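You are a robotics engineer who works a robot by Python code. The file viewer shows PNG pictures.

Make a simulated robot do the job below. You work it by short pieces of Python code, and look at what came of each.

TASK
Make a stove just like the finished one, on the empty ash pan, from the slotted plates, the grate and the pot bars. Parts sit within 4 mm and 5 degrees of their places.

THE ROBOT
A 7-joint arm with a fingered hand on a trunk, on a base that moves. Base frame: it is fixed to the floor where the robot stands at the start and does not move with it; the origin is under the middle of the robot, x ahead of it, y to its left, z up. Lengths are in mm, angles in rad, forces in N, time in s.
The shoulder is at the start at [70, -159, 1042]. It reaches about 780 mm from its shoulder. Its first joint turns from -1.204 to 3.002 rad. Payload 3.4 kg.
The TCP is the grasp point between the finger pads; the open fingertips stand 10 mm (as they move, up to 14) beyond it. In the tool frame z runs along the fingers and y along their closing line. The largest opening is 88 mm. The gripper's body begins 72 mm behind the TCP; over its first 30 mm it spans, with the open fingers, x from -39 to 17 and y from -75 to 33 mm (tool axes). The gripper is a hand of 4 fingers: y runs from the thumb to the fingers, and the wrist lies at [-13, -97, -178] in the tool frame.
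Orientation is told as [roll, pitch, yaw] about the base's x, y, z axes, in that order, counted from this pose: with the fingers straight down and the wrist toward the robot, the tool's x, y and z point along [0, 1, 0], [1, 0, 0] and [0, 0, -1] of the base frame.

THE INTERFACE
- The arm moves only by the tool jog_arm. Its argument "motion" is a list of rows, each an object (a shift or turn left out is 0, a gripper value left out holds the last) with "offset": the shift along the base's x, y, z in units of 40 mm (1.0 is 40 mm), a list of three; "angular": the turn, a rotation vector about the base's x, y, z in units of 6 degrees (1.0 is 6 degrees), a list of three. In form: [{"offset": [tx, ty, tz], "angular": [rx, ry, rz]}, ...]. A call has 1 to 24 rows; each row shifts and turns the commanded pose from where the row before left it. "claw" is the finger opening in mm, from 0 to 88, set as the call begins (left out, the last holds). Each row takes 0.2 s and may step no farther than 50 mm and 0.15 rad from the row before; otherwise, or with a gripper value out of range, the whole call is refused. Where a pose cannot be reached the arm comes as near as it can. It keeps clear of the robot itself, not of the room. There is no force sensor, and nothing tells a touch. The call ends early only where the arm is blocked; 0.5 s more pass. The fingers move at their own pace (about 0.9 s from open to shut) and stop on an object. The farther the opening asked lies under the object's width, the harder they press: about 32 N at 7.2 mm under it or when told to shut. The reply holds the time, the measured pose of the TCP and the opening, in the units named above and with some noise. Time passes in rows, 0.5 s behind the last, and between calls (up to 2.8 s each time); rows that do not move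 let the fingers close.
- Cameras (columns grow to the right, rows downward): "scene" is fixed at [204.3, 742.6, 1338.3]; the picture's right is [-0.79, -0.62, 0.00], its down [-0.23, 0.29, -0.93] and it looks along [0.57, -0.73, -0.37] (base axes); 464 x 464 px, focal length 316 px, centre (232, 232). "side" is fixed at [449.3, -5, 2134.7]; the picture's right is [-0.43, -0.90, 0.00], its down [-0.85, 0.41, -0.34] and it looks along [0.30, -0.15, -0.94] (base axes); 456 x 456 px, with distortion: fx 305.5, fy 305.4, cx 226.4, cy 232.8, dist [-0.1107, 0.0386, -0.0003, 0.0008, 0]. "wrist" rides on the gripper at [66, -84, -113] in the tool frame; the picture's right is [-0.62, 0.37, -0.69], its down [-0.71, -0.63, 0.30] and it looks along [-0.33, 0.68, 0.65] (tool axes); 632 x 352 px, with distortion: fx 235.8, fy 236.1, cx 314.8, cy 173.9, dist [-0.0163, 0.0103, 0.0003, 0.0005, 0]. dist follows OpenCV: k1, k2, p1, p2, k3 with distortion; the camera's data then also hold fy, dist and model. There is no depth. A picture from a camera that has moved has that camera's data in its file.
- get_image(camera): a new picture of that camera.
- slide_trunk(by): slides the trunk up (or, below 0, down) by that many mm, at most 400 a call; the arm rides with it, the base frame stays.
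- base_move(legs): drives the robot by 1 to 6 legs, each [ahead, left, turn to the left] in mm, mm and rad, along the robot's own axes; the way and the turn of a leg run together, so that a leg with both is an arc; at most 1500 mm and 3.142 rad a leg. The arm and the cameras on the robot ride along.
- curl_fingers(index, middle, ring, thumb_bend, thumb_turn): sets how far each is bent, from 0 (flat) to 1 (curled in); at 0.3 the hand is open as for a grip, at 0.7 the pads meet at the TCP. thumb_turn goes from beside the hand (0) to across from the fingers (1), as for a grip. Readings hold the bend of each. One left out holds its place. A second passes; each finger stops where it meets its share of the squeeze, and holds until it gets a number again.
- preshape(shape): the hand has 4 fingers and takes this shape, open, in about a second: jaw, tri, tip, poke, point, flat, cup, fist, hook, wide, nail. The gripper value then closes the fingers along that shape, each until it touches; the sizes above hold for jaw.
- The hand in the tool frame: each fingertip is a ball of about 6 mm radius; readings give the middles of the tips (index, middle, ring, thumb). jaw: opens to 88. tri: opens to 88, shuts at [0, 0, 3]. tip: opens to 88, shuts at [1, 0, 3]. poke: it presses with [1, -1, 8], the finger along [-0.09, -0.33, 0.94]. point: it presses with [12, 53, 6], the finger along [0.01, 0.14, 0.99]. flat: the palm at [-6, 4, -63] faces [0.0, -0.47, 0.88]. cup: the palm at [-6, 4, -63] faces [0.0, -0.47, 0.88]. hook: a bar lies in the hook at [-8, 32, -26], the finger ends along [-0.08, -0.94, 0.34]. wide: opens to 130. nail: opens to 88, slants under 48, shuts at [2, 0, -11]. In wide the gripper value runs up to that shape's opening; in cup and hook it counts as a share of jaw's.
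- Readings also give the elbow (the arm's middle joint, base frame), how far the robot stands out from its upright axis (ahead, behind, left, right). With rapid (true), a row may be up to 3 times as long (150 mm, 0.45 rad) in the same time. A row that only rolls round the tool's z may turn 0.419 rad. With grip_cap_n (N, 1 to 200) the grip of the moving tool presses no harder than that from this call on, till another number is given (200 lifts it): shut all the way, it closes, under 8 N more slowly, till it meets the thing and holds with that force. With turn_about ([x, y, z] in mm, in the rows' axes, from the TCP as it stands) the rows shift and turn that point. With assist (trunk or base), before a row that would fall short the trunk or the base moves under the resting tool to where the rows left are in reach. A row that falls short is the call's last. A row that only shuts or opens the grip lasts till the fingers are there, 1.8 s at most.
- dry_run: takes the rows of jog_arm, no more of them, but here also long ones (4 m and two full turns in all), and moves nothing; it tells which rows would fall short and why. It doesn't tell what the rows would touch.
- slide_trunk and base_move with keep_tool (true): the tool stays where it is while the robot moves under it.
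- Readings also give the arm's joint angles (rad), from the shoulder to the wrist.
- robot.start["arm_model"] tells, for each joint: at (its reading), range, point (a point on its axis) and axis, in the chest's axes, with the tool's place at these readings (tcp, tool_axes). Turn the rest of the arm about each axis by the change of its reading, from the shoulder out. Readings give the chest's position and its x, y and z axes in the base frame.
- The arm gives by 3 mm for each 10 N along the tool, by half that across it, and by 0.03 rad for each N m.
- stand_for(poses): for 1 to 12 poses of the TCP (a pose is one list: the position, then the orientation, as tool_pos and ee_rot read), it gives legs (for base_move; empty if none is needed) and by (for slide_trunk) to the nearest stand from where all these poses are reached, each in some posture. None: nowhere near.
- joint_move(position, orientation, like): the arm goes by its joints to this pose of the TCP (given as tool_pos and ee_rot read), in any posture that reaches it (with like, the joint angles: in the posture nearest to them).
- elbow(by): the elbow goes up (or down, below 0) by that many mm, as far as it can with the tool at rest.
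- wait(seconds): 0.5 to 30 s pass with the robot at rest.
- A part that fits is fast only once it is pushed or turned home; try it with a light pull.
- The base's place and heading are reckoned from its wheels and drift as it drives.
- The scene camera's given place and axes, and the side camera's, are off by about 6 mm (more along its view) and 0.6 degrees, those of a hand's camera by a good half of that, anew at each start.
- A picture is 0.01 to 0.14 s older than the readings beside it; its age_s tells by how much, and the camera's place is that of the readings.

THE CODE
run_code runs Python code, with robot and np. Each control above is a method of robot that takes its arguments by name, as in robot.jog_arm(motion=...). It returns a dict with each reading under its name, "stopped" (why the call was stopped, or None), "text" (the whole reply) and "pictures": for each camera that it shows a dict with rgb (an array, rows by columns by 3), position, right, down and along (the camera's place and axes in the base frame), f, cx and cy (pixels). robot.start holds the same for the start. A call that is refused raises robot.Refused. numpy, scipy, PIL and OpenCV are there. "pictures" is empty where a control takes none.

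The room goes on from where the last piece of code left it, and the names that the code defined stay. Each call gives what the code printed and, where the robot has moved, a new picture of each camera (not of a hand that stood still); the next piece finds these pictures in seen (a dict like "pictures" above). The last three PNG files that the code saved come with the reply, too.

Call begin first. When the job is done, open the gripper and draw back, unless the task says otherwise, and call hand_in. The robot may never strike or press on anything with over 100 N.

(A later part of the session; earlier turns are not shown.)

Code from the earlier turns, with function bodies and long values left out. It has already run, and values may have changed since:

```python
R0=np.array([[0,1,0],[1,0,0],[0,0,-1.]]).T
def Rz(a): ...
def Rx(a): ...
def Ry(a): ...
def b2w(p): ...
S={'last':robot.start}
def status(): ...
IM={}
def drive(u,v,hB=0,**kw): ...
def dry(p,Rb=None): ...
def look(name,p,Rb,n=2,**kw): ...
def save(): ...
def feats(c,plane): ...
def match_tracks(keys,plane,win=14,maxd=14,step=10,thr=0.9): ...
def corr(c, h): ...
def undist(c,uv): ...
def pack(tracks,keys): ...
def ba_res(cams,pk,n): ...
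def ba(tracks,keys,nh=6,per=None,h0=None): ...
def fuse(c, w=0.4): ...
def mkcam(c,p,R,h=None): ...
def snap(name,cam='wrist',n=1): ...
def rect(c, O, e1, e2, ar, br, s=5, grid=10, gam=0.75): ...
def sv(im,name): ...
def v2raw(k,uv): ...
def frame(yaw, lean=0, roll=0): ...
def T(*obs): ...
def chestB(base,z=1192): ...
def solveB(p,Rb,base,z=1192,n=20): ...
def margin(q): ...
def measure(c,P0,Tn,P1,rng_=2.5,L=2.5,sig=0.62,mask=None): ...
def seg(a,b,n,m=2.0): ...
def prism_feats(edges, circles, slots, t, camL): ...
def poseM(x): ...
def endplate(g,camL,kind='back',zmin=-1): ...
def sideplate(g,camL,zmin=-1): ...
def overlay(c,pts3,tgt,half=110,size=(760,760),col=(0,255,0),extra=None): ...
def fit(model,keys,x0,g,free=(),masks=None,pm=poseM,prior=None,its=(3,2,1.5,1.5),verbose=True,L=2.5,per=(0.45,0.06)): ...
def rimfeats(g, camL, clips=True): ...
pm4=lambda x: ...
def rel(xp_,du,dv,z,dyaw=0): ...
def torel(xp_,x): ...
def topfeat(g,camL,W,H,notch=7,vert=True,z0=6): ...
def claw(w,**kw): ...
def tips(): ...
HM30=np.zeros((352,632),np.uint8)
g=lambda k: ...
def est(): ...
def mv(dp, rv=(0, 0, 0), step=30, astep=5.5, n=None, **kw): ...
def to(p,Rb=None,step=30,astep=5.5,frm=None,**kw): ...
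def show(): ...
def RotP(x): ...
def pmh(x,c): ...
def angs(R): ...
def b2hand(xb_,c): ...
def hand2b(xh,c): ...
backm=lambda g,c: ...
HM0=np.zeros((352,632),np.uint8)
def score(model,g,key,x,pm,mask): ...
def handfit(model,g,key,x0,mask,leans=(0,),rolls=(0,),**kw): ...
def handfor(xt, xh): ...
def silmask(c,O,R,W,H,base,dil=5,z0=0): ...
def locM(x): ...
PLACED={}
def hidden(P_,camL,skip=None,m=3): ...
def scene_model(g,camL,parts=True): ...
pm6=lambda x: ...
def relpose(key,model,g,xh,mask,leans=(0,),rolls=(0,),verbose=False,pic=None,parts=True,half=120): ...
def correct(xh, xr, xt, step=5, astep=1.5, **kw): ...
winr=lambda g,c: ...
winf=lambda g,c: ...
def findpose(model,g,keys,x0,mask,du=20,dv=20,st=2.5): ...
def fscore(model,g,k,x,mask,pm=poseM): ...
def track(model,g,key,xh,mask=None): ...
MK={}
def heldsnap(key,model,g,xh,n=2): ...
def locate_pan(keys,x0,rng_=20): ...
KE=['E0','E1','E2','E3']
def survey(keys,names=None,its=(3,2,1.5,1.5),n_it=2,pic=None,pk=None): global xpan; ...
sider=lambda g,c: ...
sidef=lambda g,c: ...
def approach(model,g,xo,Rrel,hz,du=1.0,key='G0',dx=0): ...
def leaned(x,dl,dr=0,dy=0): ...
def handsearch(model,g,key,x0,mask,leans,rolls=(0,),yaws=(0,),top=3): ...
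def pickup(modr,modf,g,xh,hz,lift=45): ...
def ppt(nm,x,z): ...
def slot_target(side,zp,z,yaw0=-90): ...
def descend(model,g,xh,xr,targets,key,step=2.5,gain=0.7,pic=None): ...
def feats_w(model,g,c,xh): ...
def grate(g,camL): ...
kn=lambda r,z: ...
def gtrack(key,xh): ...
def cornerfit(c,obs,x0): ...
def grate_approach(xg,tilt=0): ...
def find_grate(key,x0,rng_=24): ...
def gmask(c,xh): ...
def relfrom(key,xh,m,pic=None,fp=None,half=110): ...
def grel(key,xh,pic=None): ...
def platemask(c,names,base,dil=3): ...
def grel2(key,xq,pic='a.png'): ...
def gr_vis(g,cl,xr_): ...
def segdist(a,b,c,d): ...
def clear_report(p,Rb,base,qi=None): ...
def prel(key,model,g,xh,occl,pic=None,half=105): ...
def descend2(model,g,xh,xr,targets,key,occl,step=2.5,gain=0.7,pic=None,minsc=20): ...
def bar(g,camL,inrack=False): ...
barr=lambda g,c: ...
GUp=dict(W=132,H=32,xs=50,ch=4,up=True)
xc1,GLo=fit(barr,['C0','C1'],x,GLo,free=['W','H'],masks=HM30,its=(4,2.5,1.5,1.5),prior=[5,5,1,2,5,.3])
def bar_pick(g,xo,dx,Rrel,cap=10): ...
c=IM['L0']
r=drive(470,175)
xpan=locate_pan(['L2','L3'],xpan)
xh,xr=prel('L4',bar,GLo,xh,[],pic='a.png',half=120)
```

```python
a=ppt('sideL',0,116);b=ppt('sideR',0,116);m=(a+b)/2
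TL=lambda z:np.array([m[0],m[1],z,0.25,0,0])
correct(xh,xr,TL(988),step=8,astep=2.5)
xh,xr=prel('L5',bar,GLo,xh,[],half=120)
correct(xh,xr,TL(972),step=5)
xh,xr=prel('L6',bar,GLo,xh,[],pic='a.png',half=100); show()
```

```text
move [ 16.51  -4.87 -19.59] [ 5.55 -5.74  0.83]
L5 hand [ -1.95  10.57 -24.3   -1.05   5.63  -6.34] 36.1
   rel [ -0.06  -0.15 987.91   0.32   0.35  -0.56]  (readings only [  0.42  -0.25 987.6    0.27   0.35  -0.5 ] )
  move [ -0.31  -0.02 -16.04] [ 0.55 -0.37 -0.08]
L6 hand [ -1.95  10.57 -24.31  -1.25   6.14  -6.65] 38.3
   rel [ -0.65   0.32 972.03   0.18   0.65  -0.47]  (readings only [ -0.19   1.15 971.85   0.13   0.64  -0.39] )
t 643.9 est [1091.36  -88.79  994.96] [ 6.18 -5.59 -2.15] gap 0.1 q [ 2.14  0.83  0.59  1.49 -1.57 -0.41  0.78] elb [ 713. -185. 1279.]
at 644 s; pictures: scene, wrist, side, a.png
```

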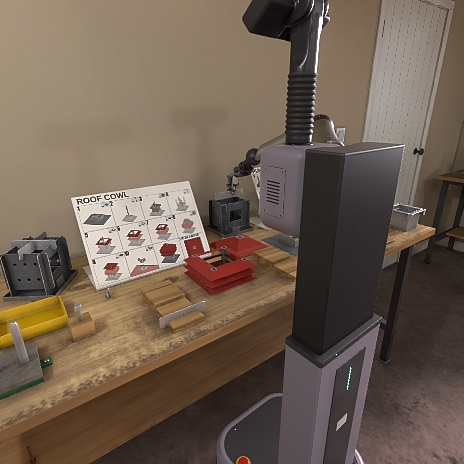

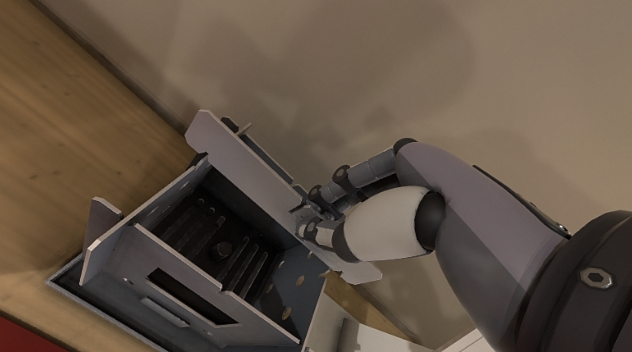

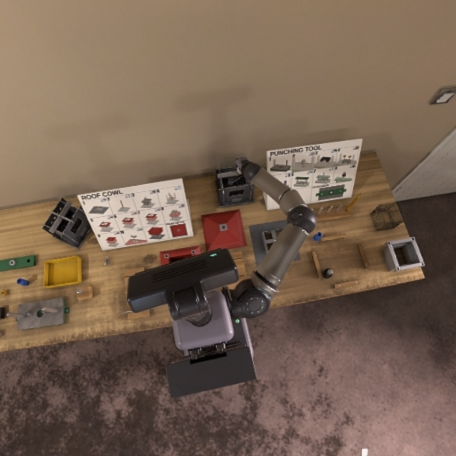

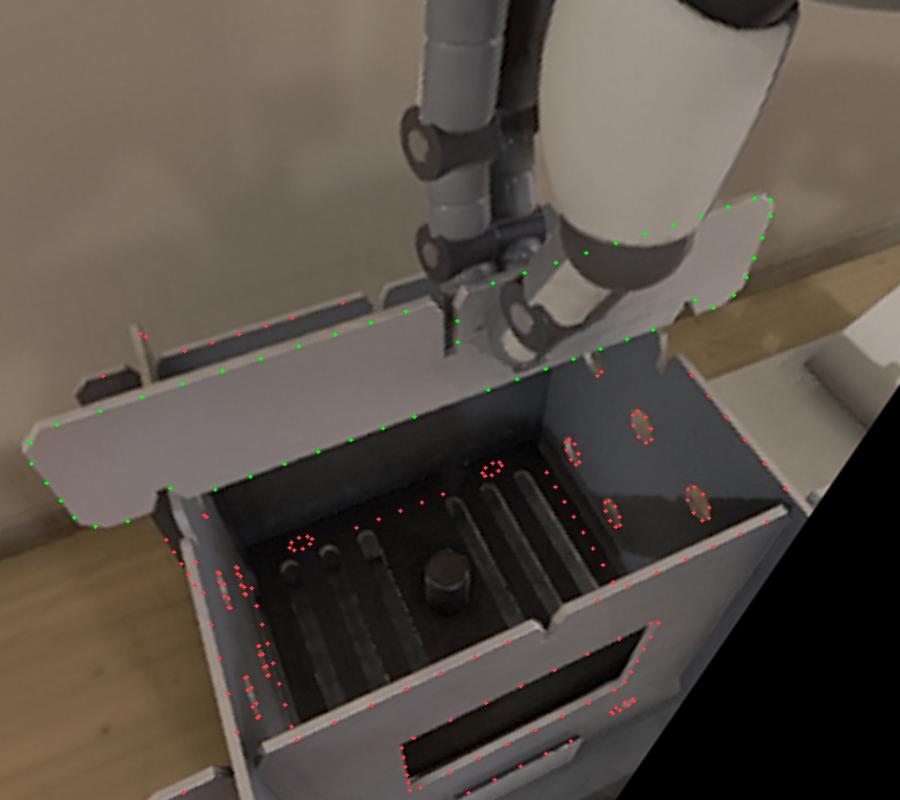

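```python
xh,xr=descend2(bar,GLo,xh,xr,[TL(963),TL(957),TL(952),TL(948)],'L7',[],step=2.5,pic='a.png',minsc=18); show()
```

```text
move [ 0.12 -0.34 -9.11] [ 0.31 -0.47  0.05]
L7 hand [ -1.95  10.58 -24.31  -1.34   6.21  -6.84] 38.2
   rel [ -0.5   -0.05 962.99   0.07   0.53  -0.22]  (readings only [  0.06   1.45 962.29   0.03   0.51  -0.15] )
  move [ 0.08 -0.01 -6.03] [ 0.13 -0.38  0.13]
L7 hand [ -1.96  10.55 -24.29  -1.3    6.2   -6.83] 38.2
   rel [ -0.21   0.52 957.11   0.15  -0.15  -0.04]  (readings only [ -0.23   0.36 956.3    0.16  -0.16   0.03] )
  move [ 0.04 -0.35 -5.12] [0.03 0.1  0.07]
L7 hand [ -1.97  10.56 -24.28  -1.29   6.19  -6.8 ] 37.5
   rel [  0.12   1.08 952.23   0.12  -0.12  -0.  ]  (readings only [  0.81   1.32 950.78   0.12  -0.11   0.04] )
  move [-0.21 -0.72 -4.23] [0.01 0.08 0.09]
L7 hand [ -1.98  10.5  -24.26  -1.34   6.15  -6.98] 38.9
   rel [ -0.04  -0.23 947.84   0.04  -0.17  -0.25]  (readings only [  0.47   0.35 947.76   0.06  -0.13  -0.13] )
t 647.6 est [1091.68  -89.76  970.69] [ 6.75 -6.4  -2.18] gap 0.1 q [ 2.09  0.81  0.56  1.48 -1.66 -0.33  0.89] elb [ 722. -181. 1272.]
at 648 s; pictures: scene, wrist, side, a.png
```

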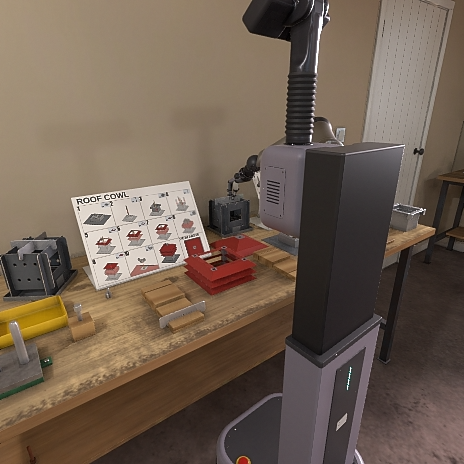

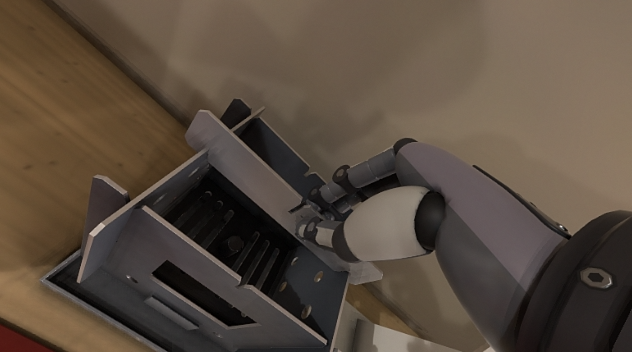

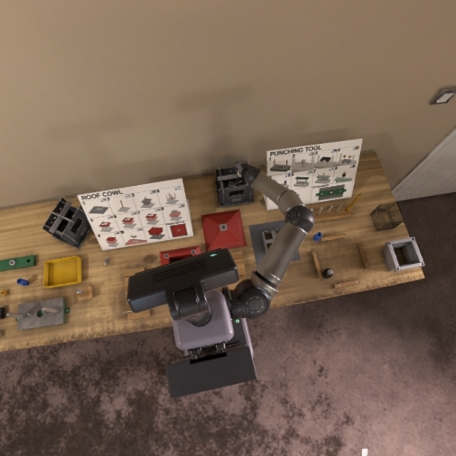

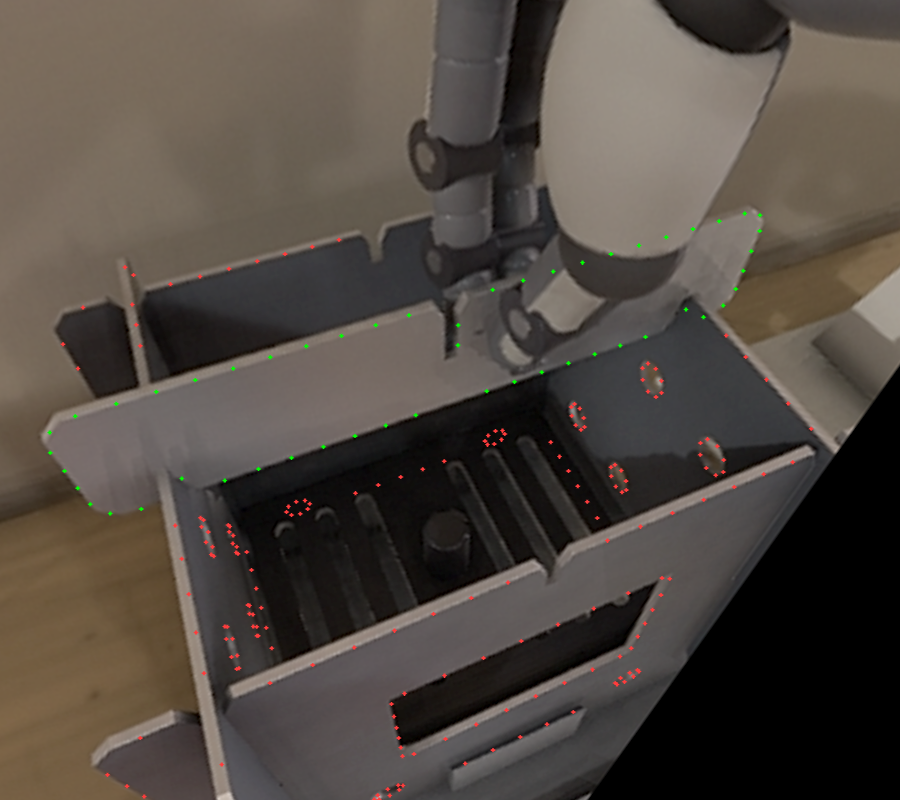

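```python
for dz in [-1.8,-1.2]:
    mv([0,0,dz],step=1.5); xh,xr=prel('L8',bar,GLo,xh,[],pic='a.png',half=100)
show()
```

```text
L8 hand [ -2.04  10.69 -24.25  -1.54   6.55  -6.97] 38.2
   rel [  0.1   -0.21 945.85  -0.11   0.24  -0.19]  (readings only [  0.03  -0.24 945.13  -0.12   0.31  -0.09] )
L8 hand [ -1.7   10.6  -23.99  -1.25   5.54  -6.84] 37.7
   rel [  0.1   -0.38 945.75   0.12  -0.74  -0.03]  (readings only [  0.64  -1.09 944.39   0.1   -0.82   0.03] )
t 649.0 est [1091.5   -91.28  967.01] [ 6.78 -6.47 -2.17] gap 0.1 q [ 2.09  0.81  0.56  1.48 -1.67 -0.33  0.9 ] elb [ 724. -184. 1274.]
at 649 s; pictures: scene, wrist, side, a.png
```

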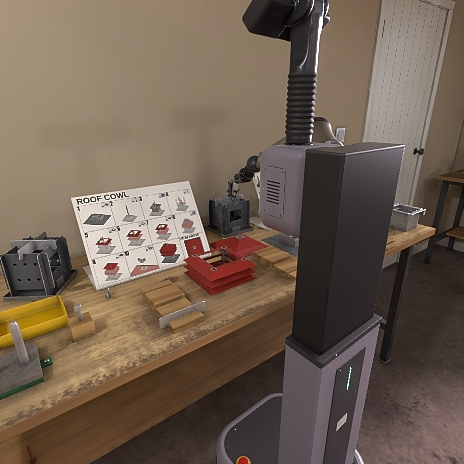

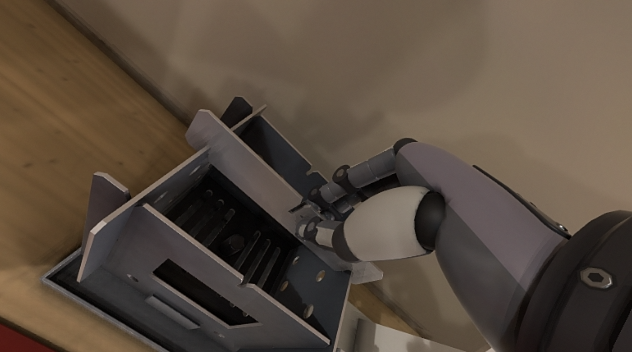

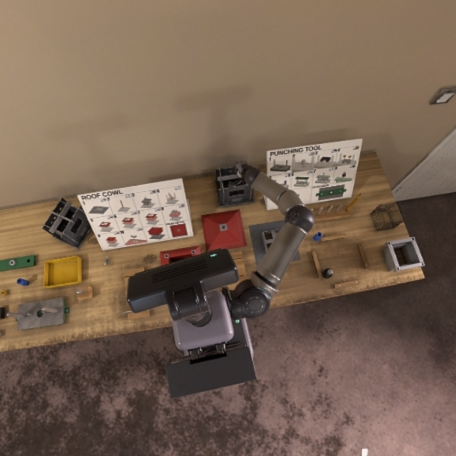

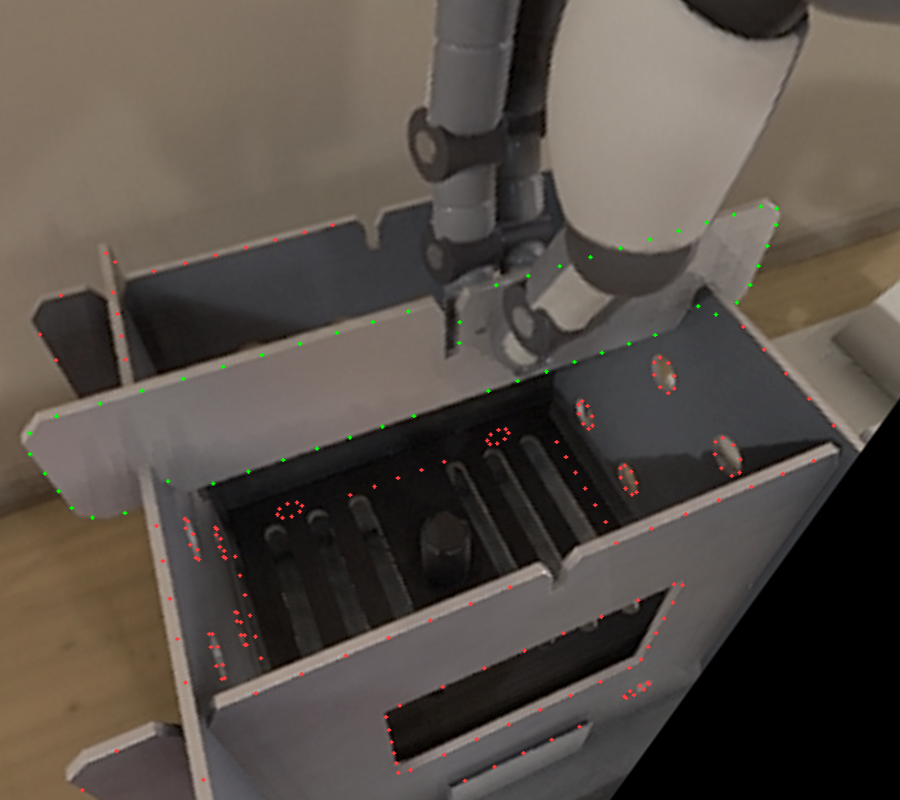

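```python
mv([0,0,0.6]); claw(12); claw(28); tips()
mv([0,0,30],step=8); mv([0,0,35],step=15)
PLACED['barLo']=(bar,GLo,np.array([0.1,-0.3,945.8,0.1,0,0]))
look('E0',[1085,-80,1040],Rz(-2.8)@R0)
look('E1',[1050,-62,1040],Rz(-70)@Rx(5)@R0)
look('E2',[1075,-68,1045],Rz(-30)@R0)
look('E3',[1090,-92,1050],Rz(25)@R0)
for k in KE: MK[k]=HM30
survey(KE,pic='a.png',pk=['E1','E3'])
```

```text
tri gap 25.3 bend [0.58, 0.57, 0.95, 0.59, 1.0] tips [[6.9, 19.1, 4.4], [-7.5, 19.7, 2.8], [-20.9, -6.4, -47.0], [-1.4, -20.1, 2.5]]
t 655.5 tcp [1026.3 -364.2 1040.2] bench [1086.03  -80.48 1040.2 ] rpyB [ 0.06  0.17 -2.81] gap 25.4 
 q [ 2.23  0.74  0.62  1.46 -1.44 -0.65  0.69] elbowB [ 718.66 -167.09 1307.2 ] base [495.3, 41.3, -0.275] chest z 1194.2
t 659.1 tcp [ 996.7 -337.  1040.6] bench [1050.3   -62.05 1040.6 ] rpyB [  4.7    0.23 -69.84] gap 25.4 
 q [ 2.29  0.41  0.5   1.51 -1.46 -1.18  2.07] elbowB [ 751.8  -87.  1347.6] base [495.3, 41.3, -0.275] chest z 1193.7
t 661.8 tcp [1019.7 -348.8 1043.7] bench [1075.6   -67.37 1043.7 ] rpyB [  0.29  -0.17 -30.08] gap 25.4 
 q [ 2.3   0.58  0.53  1.54 -1.61 -0.86  1.41] elbowB [ 730.74 -131.64 1336.  ] base [495.3, 41.3, -0.275] chest z 1193.9
t 665.0 tcp [1026.7 -374.1 1050. ] bench [1089.03  -89.92 1050.  ] rpyB [ 0.11 -0.11 24.98] gap 25.4 
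 q [ 2.04  0.87  0.93  1.25 -1.04 -0.78 -0.26] elbowB [ 716.38 -190.21 1267.  ] base [495.3, 41.3, -0.275] chest z 1192.8
pose [1092.38  -76.25   -2.99] +- [0.24 0.24 0.03] {}
   {'E0': (247, 0.09), 'E1': (244, 0.1), 'E2': (214, 0.08), 'E3': (217, 0.09)}
back [ 50.    -0.41 821.22   0.16   0.02   0.02]
front [-50.03   1.14 820.75   0.43  -0.03   0.06]
sideR [  0.3  -62.23 844.97 -90.88  -0.27  -0.  ]
sideL [ -0.3   62.62 845.48  89.23  -0.16  -0.02]
barLo [  0.28  -0.09 945.     0.25   0.09   0.03]
pan [1092.4   -76.15   -3.01]
at 665 s; pictures: scene, wrist, side, a.png
```

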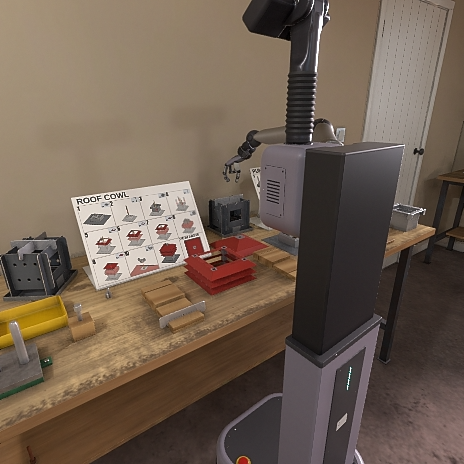

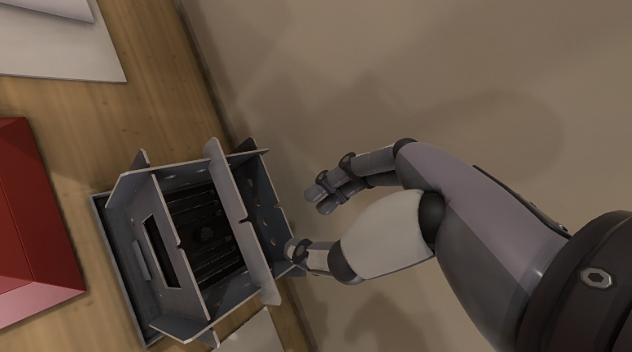

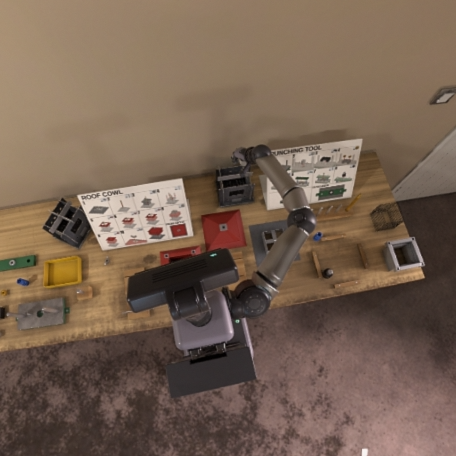

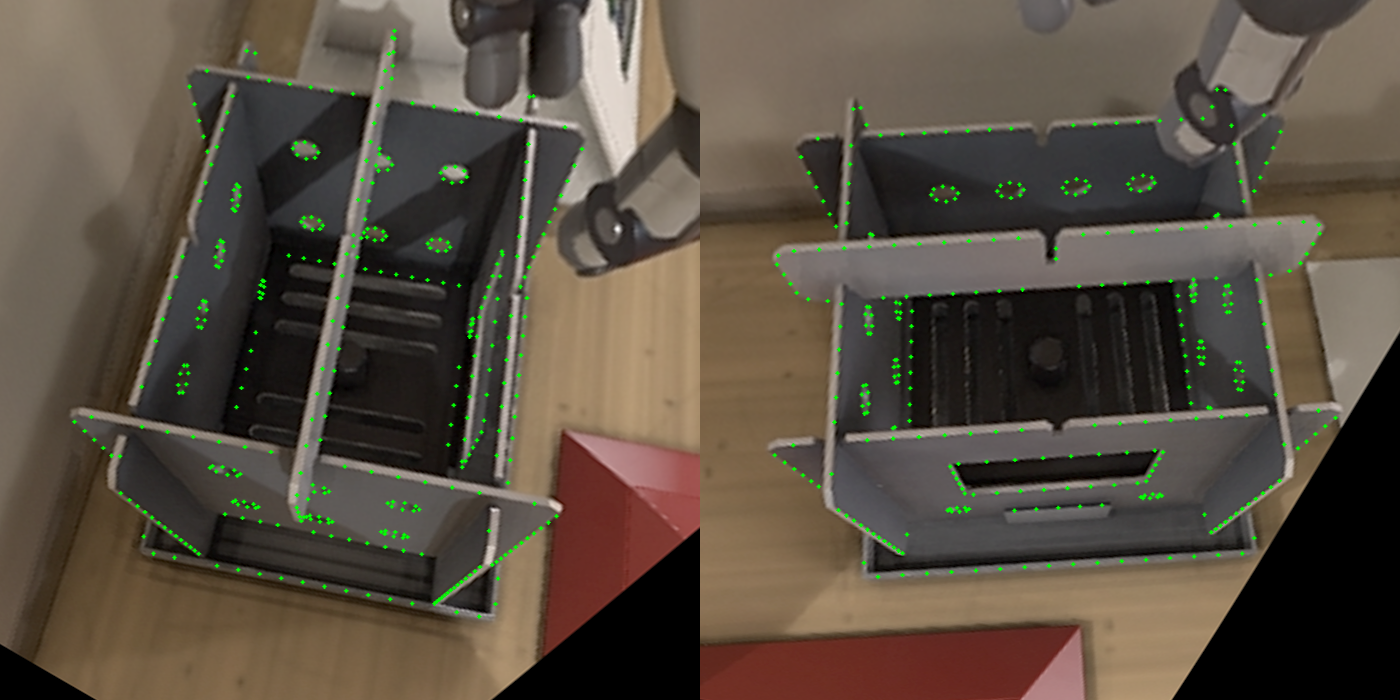

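```python
for rx in [0,5,10,15]:
    print(rx,dry([1071,-75,1010],Rz(-93)@Rx(rx)@Ry(-6)@R0)[:200]); print('  ',dry([1071,-75,966],Rz(-93)@Rx(rx)@Ry(-6)@R0)[:200])
for rx in [0,-10]:
    print('+87',rx,dry([1113,-75,966],Rz(87)@Rx(rx)@Ry(-6)@R0)[:300])
```

```text
0 every row is in reach
fingertips at the last pose, as now bent (base frame): [[1014.0, -377.0, 1010.0], [1000.0, -374.0, 1011.0], [997.0, -340.0, 1058.0], [1018.0, -338.0, 1007.0]]
   every row is in reach
fingertips at the last pose, as now bent (base frame): [[1014.0, -377.0, 965.0], [1000.0, -374.0, 966.0], [997.0, -340.0, 1013.0], [1018.0, -338.0, 962.0]]
5 every row is in reach
fingertips at the last pose, as now bent (base frame): [[1014.0, -377.0, 1010.0], [1000.0, -374.0, 1010.0], [993.0, -339.0, 1056.0], [1019.0, -338.0, 1007.0]]
   every row is in reach
fingertips at the last pose, as now bent (base frame): [[1014.0, -377.0, 966.0], [1000.0, -374.0, 966.0], [993.0, -339.0, 1011.0], [1019.0, -338.0, 962.0]]
10 every row is in reach
fingertips at the last pose, as now bent (base frame): [[1014.0, -377.0, 1011.0], [1001.0, -374.0, 1010.0], [990.0, -338.0, 1054.0], [1019.0, -338.0, 1007.0]]
   every row is in reach
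fingertips at the last pose, as now bent (base frame): [[1014.0, -377.0, 967.0], [1001.0, -374.0, 965.0], [990.0, -338.0, 1009.0], [1019.0, -338.0, 962.0]]
15 every row is in reach
fingertips at the last pose, as now bent (base frame): [[1014.0, -377.0, 1012.0], [1001.0, -374.0, 1009.0], [986.0, -336.0, 1051.0], [1020.0, -338.0, 1007.0]]
   every row is in reach
fingertips at the last pose, as now bent (base frame): [[1014.0, -377.0, 967.0], [1001.0, -374.0, 965.0], [986.0, -336.0, 1006.0], [1020.0, -338.0, 962.0]]
+87 0 would fall short: row 5, 6, 7 (row 5: the arm is stretched; short by 4.0 mm and 0.035 rad; no clear posture reaches the last pose from here; it does with the base 100.0 mm ahead and 0.0 to the left; it does with the tool turned by [-0.471, -0.227, -0.035] rad about the base axes; with assist the rob
+87 -10 would fall short: row 7 (row 7: the arm is stretched; short by 13.0 mm and 0.175 rad; no clear posture reaches the last pose from here; it does with the base 100.0 mm ahead and 0.0 to the left; it does with the tool turned by [-0.157, -0.506, -0.052] rad about the base axes; with assist the robot lo
at 665 s; pictures: scene, wrist, side
```

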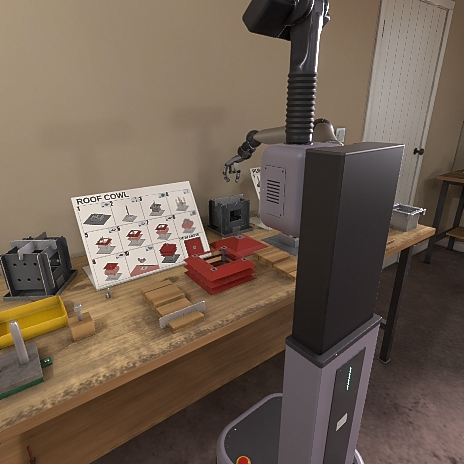

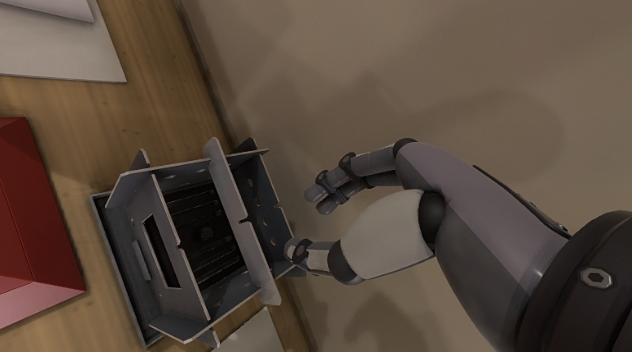

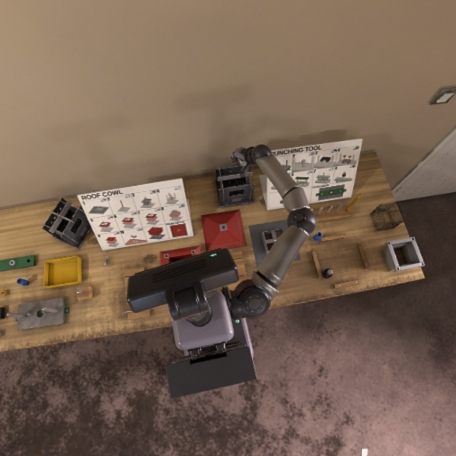

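```python
clear_report([1071,-75,966],Rz(-93)@Rx(5)@Ry(-6)@R0,(470,175))
to([1050,-70,1080],Rz(-2.8)@R0,step=20); to([955,-20,1080],Rz(-2.8)@R0,step=30); show()
r=drive(130,175); print(r.get('stopped'))
r=drive(130,620); print(r.get('stopped')); status()
```

```text
Traceback (most recent call last):
  File "code135", line 1, in <module>
    clear_report([1071,-75,966],Rz(-93)@Rx(5)@Ry(-6)@R0,(470,175))
    ~~~~~~~~~~~~^^^^^^^^^^^^^^^^^^^^^^^^^^^^^^^^^^^^^^^^^^^^^^^^^^
  File "code116", line 5, in clear_report
    c,A=chestB(base);q,e,a,pts=ik(A.T@(np.array(p)-c),A.T@Rb,np.array(S['last']['joint angles']) if qi is None else qi);pts=pts@A.T+c
        ~~~~~~^^^^^^
  File "code38", line 5, in chestB
    return np.array([base[0],base[1],z]),Rz(base[2])
                                            ~~~~^^^
IndexError: tuple index out of range
at 665 s; pictures: none, as the robot has not moved
```

```python
clear_report([1071,-75,966],Rz(-93)@Rx(5)@Ry(-6)@R0,(470,175,0))
to([1050,-70,1080],Rz(-2.8)@R0,step=20); to([955,-20,1080],Rz(-2.8)@R0,step=30); show()
r=drive(130,175); print(r.get('stopped'))
r=drive(130,620); print(r.get('stopped')); status()
```

```text
q [ 1.99  0.15  0.33  1.13 -1.22 -1.27  2.3 ] err 0.0 elbow [ 804.  -15. 1282.] wrist [1050.   41. 1131.] cam [1133.   17. 1074.] forearm-b2/b1 265 119 hand-b2/b1 136 119
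t 668.3 est [ 955.    -20.35 1080.58] [ 0.17  0.06 -2.78] gap 25.4 q [ 2.64  0.95  0.54  2.12 -1.73 -0.89  1.13] elb [ 638. -208. 1337.]
None
None
t 673.9 tcp [ 707.7  250.5 1081.7] bench [ 616.52  428.36 1081.7 ] rpyB [ 0.29  0.17 -2.12] gap 25.4 
 q [ 2.64  0.95  0.54  2.12 -1.73 -0.89  1.13] elbowB [ 301.72  237.12 1337.4 ] base [284.0, 559.2, -0.265] chest z 1194.2
at 674 s; pictures: scene, wrist, side
```

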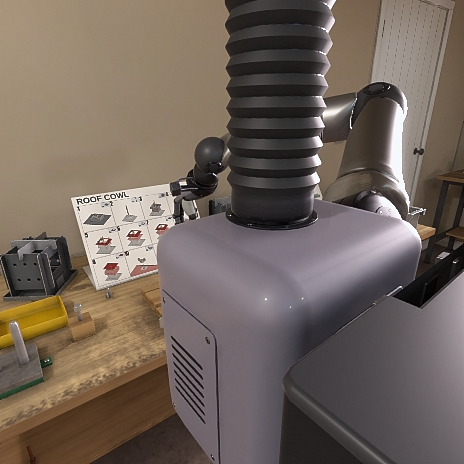

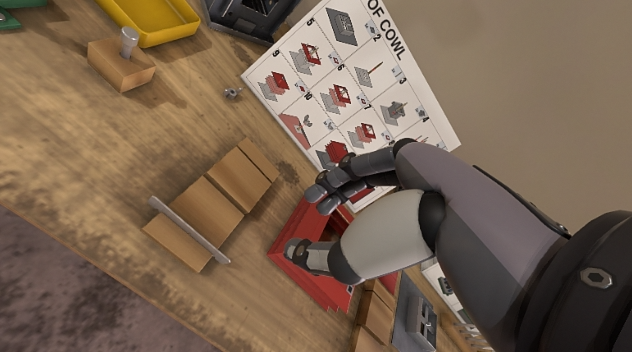

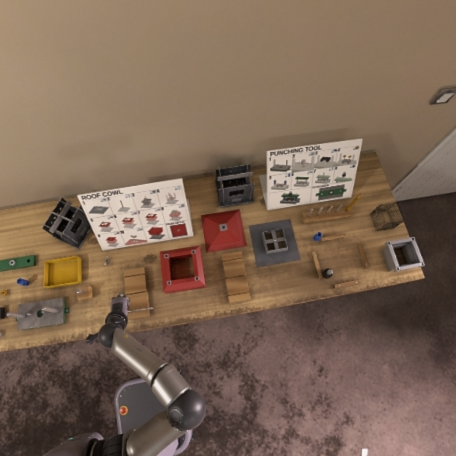

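```python
claw(30)
look('U0',[620,420,950],Rz(-2.8)@R0)
look('U1',[600,440,925],Rz(20)@R0)
look('U2',[615,415,915],Rz(-2.8)@Ry(-5)@R0)
KU=['U0','U1','U2']
x0=findpose(barr,GUp,KU,[630,443,827,-2.8,0,0],HM30)
xo,_=fit(barr,KU,x0,GUp,masks=HM30,prior=[5,5,3,3,3,2])
sv(np.hstack([overlay(S['cam'][k],S['feat'][k][0],b2w(xo[:3]+np.array([0,0,16])),90,size=(700,600)) for k in ['U1','U2']]),'a.png')
```

```text
t 676.5 tcp [708.8 241.1 948.5] bench [620.06 419.59 948.5 ] rpyB [-0.11 -0.11 -2.63] gap 28.7 
 q [ 2.27  0.93  0.49  2.1  -2.25 -0.74  1.51] elbowB [ 349.34  241.54 1290.5 ] base [284.0, 559.3, -0.265] chest z 1194.7
t 678.5 tcp [693.8 265.4 925.7] bench [599.18 439.07 925.7 ] rpyB [-0.06 -0.11 20.06] gap 28.7 
 q [ 2.27  0.94  0.39  2.1  -2.3  -0.45  1.21] elbowB [ 347.84  234.91 1285.3 ] base [284.0, 559.3, -0.265] chest z 1194.3
t 680.6 tcp [702.8 239.  915.5] bench [614.83 415.98 915.5 ] rpyB [ 0.29 -4.87 -3.03] gap 28.7 
 q [ 2.07  1.03  0.59  2.13 -2.57 -0.81  1.66] elbowB [ 346.71  222.37 1247.3 ] base [284.0, 559.3, -0.265] chest z 1194.3
[[63.1, 10.0, 0.0], [59.2, 7.5, 0.0], [58.6, 5.0, 0.0]]
pose [639.55 443.35 826.4   -2.98  -1.92   0.43] +- [1.05 0.37 1.73 0.28 0.51 0.46] {}
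   {'U0': (23, 0.05), 'U1': (18, 0.01), 'U2': (22, 0.07)}
at 681 s; pictures: scene, wrist, side, a.png
```

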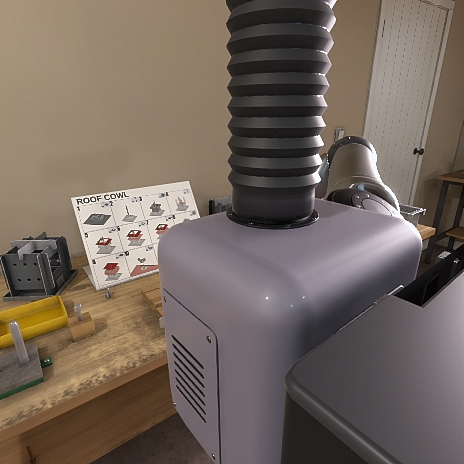

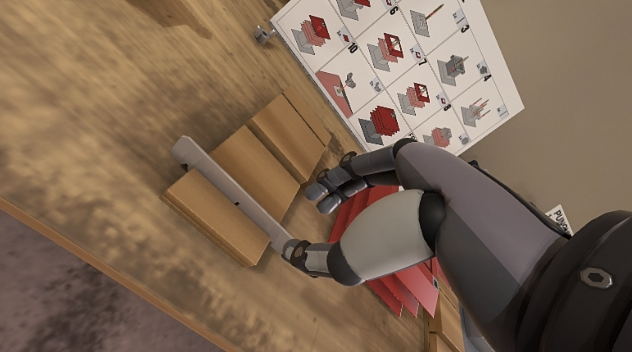

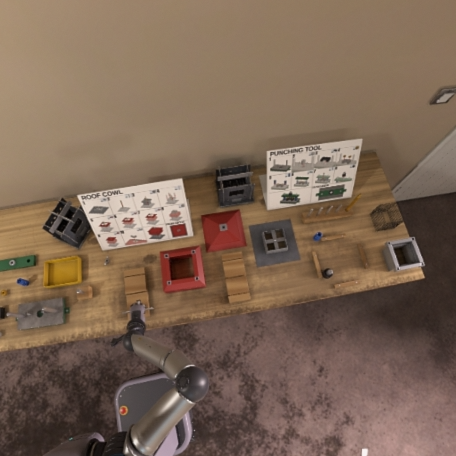

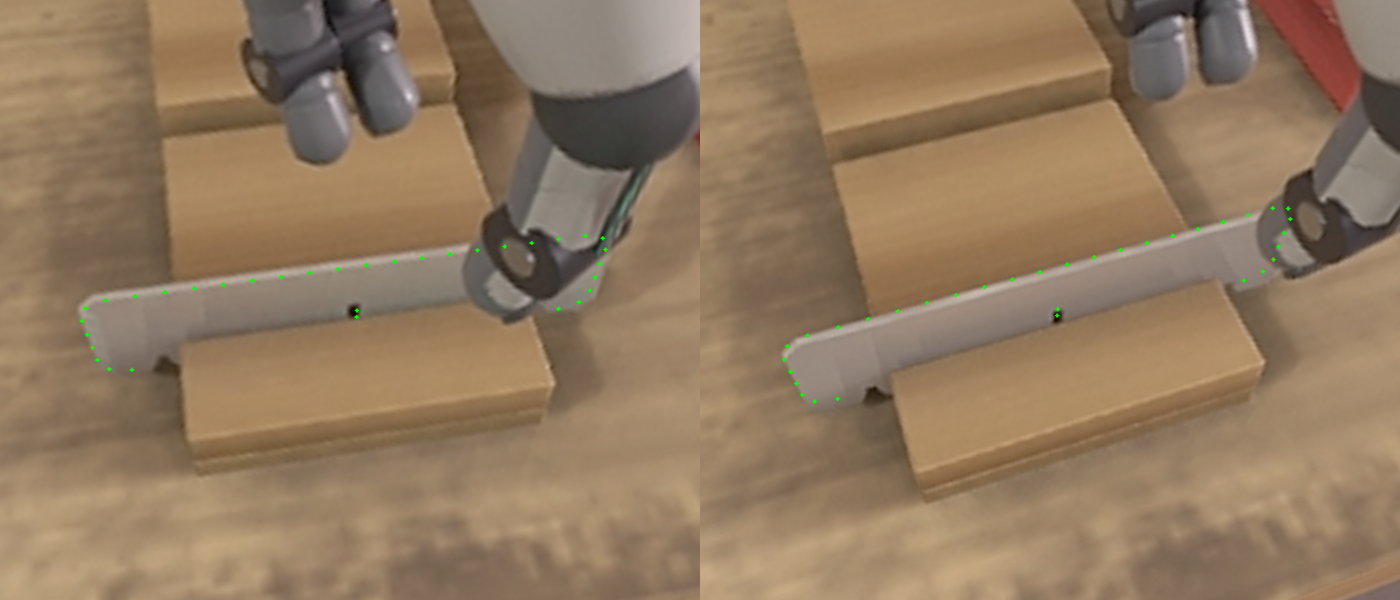

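```python
xh=bar_pick(GUp,xo,-22,Ry(-4.5),cap=18); show()
```

```text
28 18.5 [639.62 443.8  826.46  -2.95  -1.88   0.45] pinch in hand [ -3.18   0.61 -29.03]
0 20.7 [637.01 443.12 827.02  -2.87  -1.4    0.43] pinch in hand [-2.5   0.08 -2.95]
tri gap 0.0 bend [0.71, 0.7, 0.97, 0.7, 1.0] tips [[6.7, 5.4, 3.5], [-5.1, 5.0, 2.9], [-20.8, -6.5, -48.9], [0.0, -4.3, 1.9]]
pose [ -2.25  21.61 -24.09   1.39   0.18   0.55] +- [0.33 0.14 0.59 0.35 0.62 0.62] {}
   {'C3': (9, 0.13)}
tri gap 0.0 bend [0.7, 0.7, 1.0, 0.7, 1.0] tips [[6.7, 5.4, 3.5], [-8.4, 5.5, 3.3], [-22.0, -3.9, -55.1], [-1.1, -4.0, 1.8]]
pose [ -2.07  20.37 -24.03  -0.4    7.42  -2.33] +- [0.19 0.08 0.33 0.31 0.3  0.43] {}
   {'C4': (35, 0.01)}
33.97831154417946 [638.11 440.97 860.78  -3.33   2.78  -1.99] [ 0.68 -0.76 -1.84]
t 690.2 est [637.17 420.49 884.79] [ 0.3  -4.64 -2.98] gap 0.0 q [ 1.93  0.94  0.64  1.99 -2.62 -0.75  1.73] elb [ 373.  239. 1240.]
at 690 s; pictures: scene, wrist, side, a.png
```

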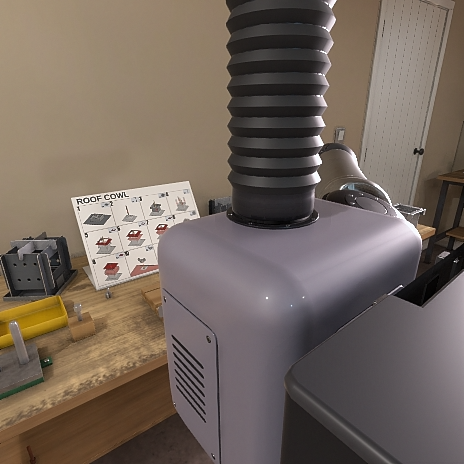

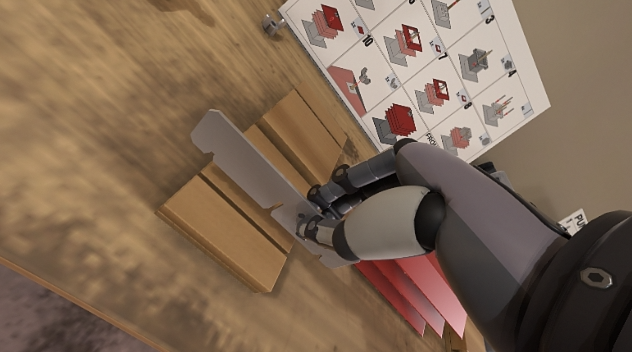

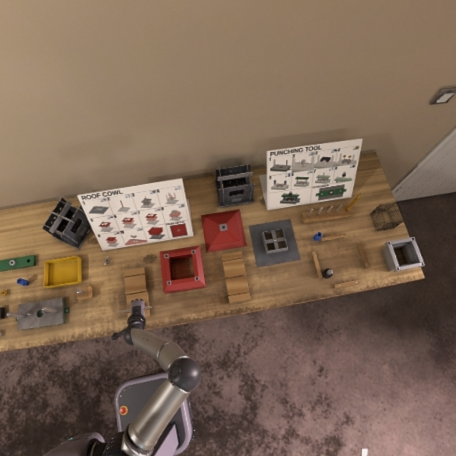

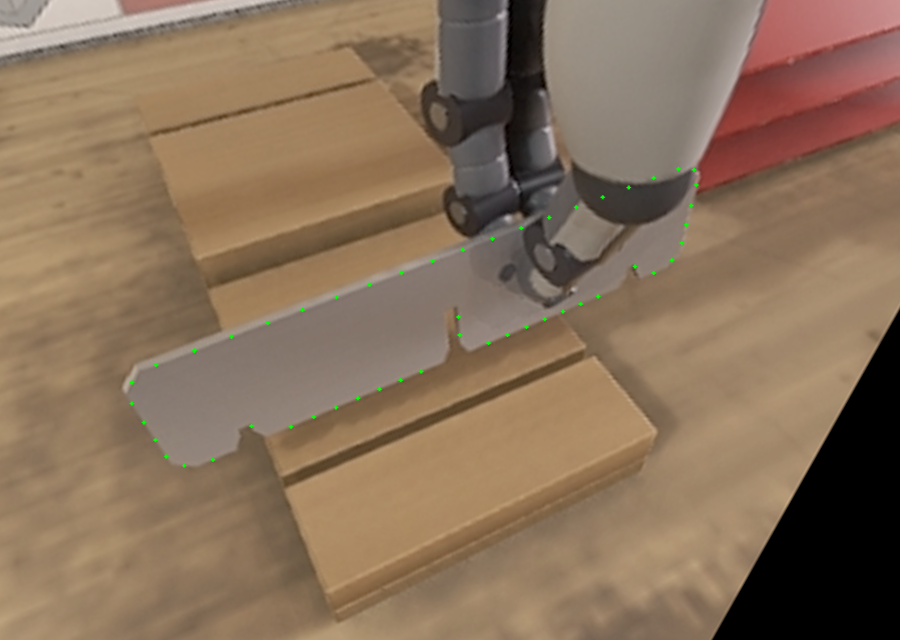

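```python
mv([-5,0,60],step=15); mv([-20,0,135],step=25)
xh=heldsnap('V0',bar,GUp,xh)
assert abs(xh[5])<7 and xh[2]>-27
r=drive(130,175); print(r.get('stopped'))
xh=heldsnap('V1',bar,GUp,xh)
assert abs(xh[5])<10 and xh[2]>-28
r=drive(480,175); print(r.get('stopped')); status()
xh=heldsnap('V2',bar,GUp,xh)
```

```text
V0 hand [ -1.82  19.14 -24.09  -1.26   6.85  -3.77] score 34.4
None
V1 hand [ -2.03  18.68 -24.36  -1.2    7.25  -4.83] score 31.8
None
t 698.8 tcp [ 924.9 -272.9 1081.3] bench [ 964.13  -19.17 1081.3 ] rpyB [ 0.29 -4.64 -2.98] gap 0.0 
 q [ 2.6   1.08  0.61  2.2  -1.92 -0.97  1.21] elbowB [ 643.42 -224.79 1309.3 ] base [503.3, 39.3, -0.262] chest z 1194.3
V2 hand [ -1.85  18.71 -24.86  -0.94   7.38  -4.55] score 32.0
at 699 s; pictures: scene, wrist, side
```

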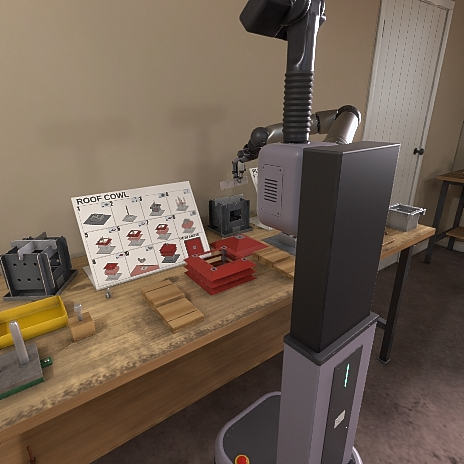

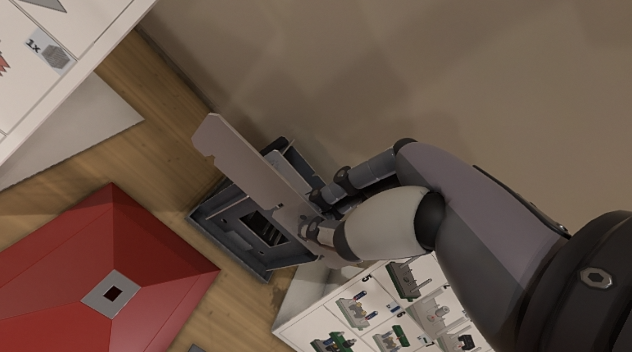

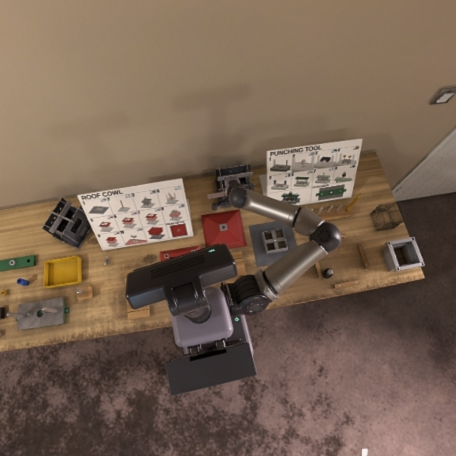

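```python
Rt=Rx(4.5)@Ry(-7)@R0
to([1050,-78,1060],Rz(-10)@Rt,step=20); xh=heldsnap('V3',bar,GUp,xh)
to([1055,-70,1050],Rz(-55)@Rt,step=20); xh=heldsnap('V4',bar,GUp,xh)
to([1062,-72,1035],Rz(-92)@Rt,step=20); xh=heldsnap('V5',bar,GUp,xh); show()
xpan=locate_pan(['V3','V4','V5'],xpan)
xh,xr=prel('V6',bar,GUp,xh,[],pic='a.png',half=120)
print(ppt('front',0,140),ppt('back',0,140),ppt('barLo',0,32))
```

```text
V3 hand [ -3.52  19.22 -23.84   2.93   6.2   -3.28] score 25.9
V4 hand [ -4.02  19.26 -23.26   3.18   8.22  -5.01] score 24.7
V5 hand [ -1.45  19.29 -24.98  -0.27   4.29  -5.79] score 29.4
t 705.6 est [1061.75  -71.96 1035.09] [  4.33  -6.91 -92.3 ] gap 0.0 q [ 2.05  0.41  0.74  1.29 -1.58 -1.6   2.32] elb [ 796.  -78. 1296.]
[[565.6, 2.0, -2.0], [556.6, 2.0, 0.0], [520.0, 4.0, -2.0]]
pose [1094.66  -77.41   -3.16] +- [0.28 0.27 0.04] {}
   {'V3': (179, 0.1), 'V4': (205, 0.1), 'V5': (171, 0.1)}
V6 hand [ -1.46  19.3  -24.96  -0.29   4.27  -5.82] 29.5
   rel [ -11.82    2.45 1011.12  -89.05   -2.64   -1.46]  (readings only [ -12.01    2.58 1011.65  -89.1    -2.63   -1.48] )
[-50.11   0.99 960.75] [ 50.06  -0.46 961.22] [  0.33  -0.11 977.  ]
at 706 s; pictures: scene, wrist, side, a.png
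```

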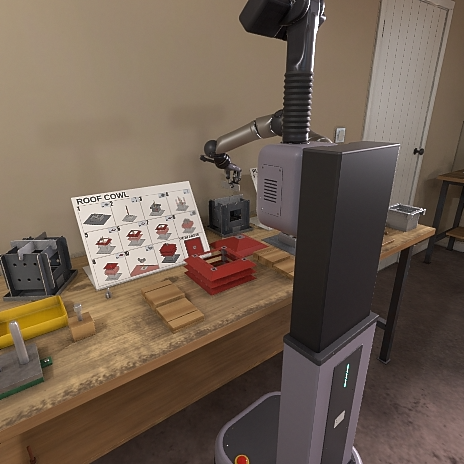

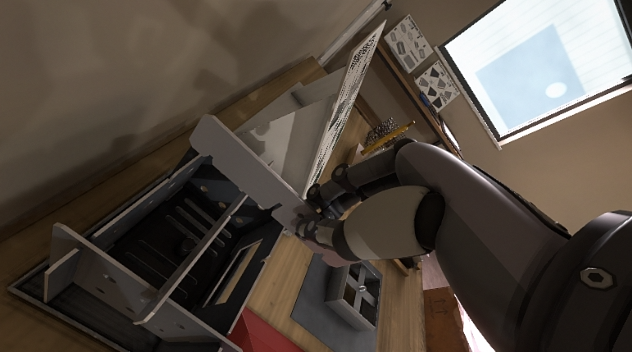

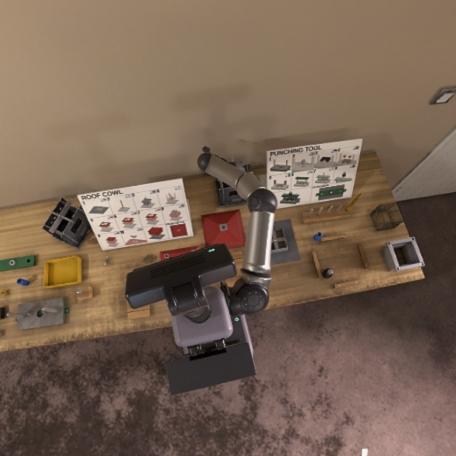

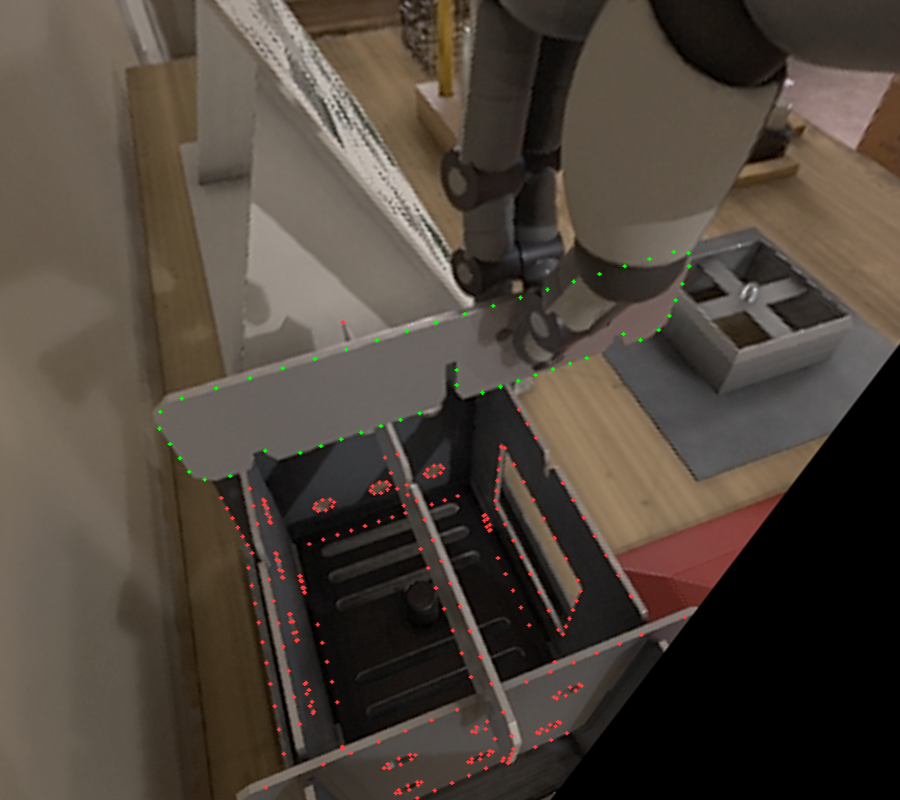

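```python
a=ppt('front',0,140);b=ppt('back',0,140);cL=ppt('barLo',0,32)
yawU=-90+np.degrees(np.arctan2(b[1]-a[1],b[0]-a[0])); mU=((a+b)/2+cL)/2; print(yawU,mU)
TU=lambda z:np.array([mU[0],mU[1],z,yawU,0,0])
xh_=np.array([-1.8,18.9,-24.9,-0.8,6.5,-5.6]); xr_=torel(xpan,hand2b(xh_,IM['V6']))
correct(xh_,xr_,TU(991),step=6); show()
c=snap('V7',n=4)
res=[]
for l in [2,4,6,8,10]:
  for y in [-3,-1,1,3]:
    x=leaned(xh_,l-6.5,0,y+0.8)
    xx=fit(bar,['V7'],x,GUp,masks=HM0,pm=pmh,per=None,its=(2,1.5,1.5),verbose=False)[0]
    res.append((score(bar,GUp,'V7',xx,pmh,HM0),xx))
res.sort(key=lambda t:-t[0])
for s_,xx in res[:8]: print(round(s_,1),xx)
xh=res[0][1]
xr=relfrom('V7',xh,silmask(c,*pmh(xh,c),GUp['W'],GUp['H'],HM0),'a.png',feats_w(bar,GUp,c,xh),80)
```

```text
-90.83158355161555 [  0.15   0.08 968.99]
  move [ 11.95  -3.14 -21.07] [ 0.29 -1.22 -1.39]
t 707.0 est [1072.67  -75.06 1014.28] [  5.8   -6.8  -93.94] gap 0.0 q [ 1.99  0.38  0.73  1.22 -1.58 -1.56  2.34] elb [ 803.  -71. 1283.]
30.9 [ -1.63  19.61 -25.1    0.42   4.33  -5.59]
30.9 [ -1.65  19.6  -25.08   0.42   4.33  -5.59]
30.9 [ -1.6   19.61 -25.16   0.34   4.35  -5.7 ]
30.9 [ -1.61  19.61 -25.16   0.32   4.36  -5.73]
30.9 [ -1.64  19.61 -25.1    0.38   4.31  -5.63]
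30.4 [ -1.81  19.58 -24.91   0.15   4.78  -6.23]
30.3 [ -1.86  19.67 -24.75   0.15   4.55  -6.09]
29.8 [ -1.8   19.55 -25.01   0.04   4.94  -6.38]
   rel [  0.37  -0.82 990.32 -89.98  -2.53   0.06]  (readings only [ -0.06  -0.26 991.26 -89.93  -2.53   0.12] )
at 707 s; pictures: scene, wrist, side, a.png
```

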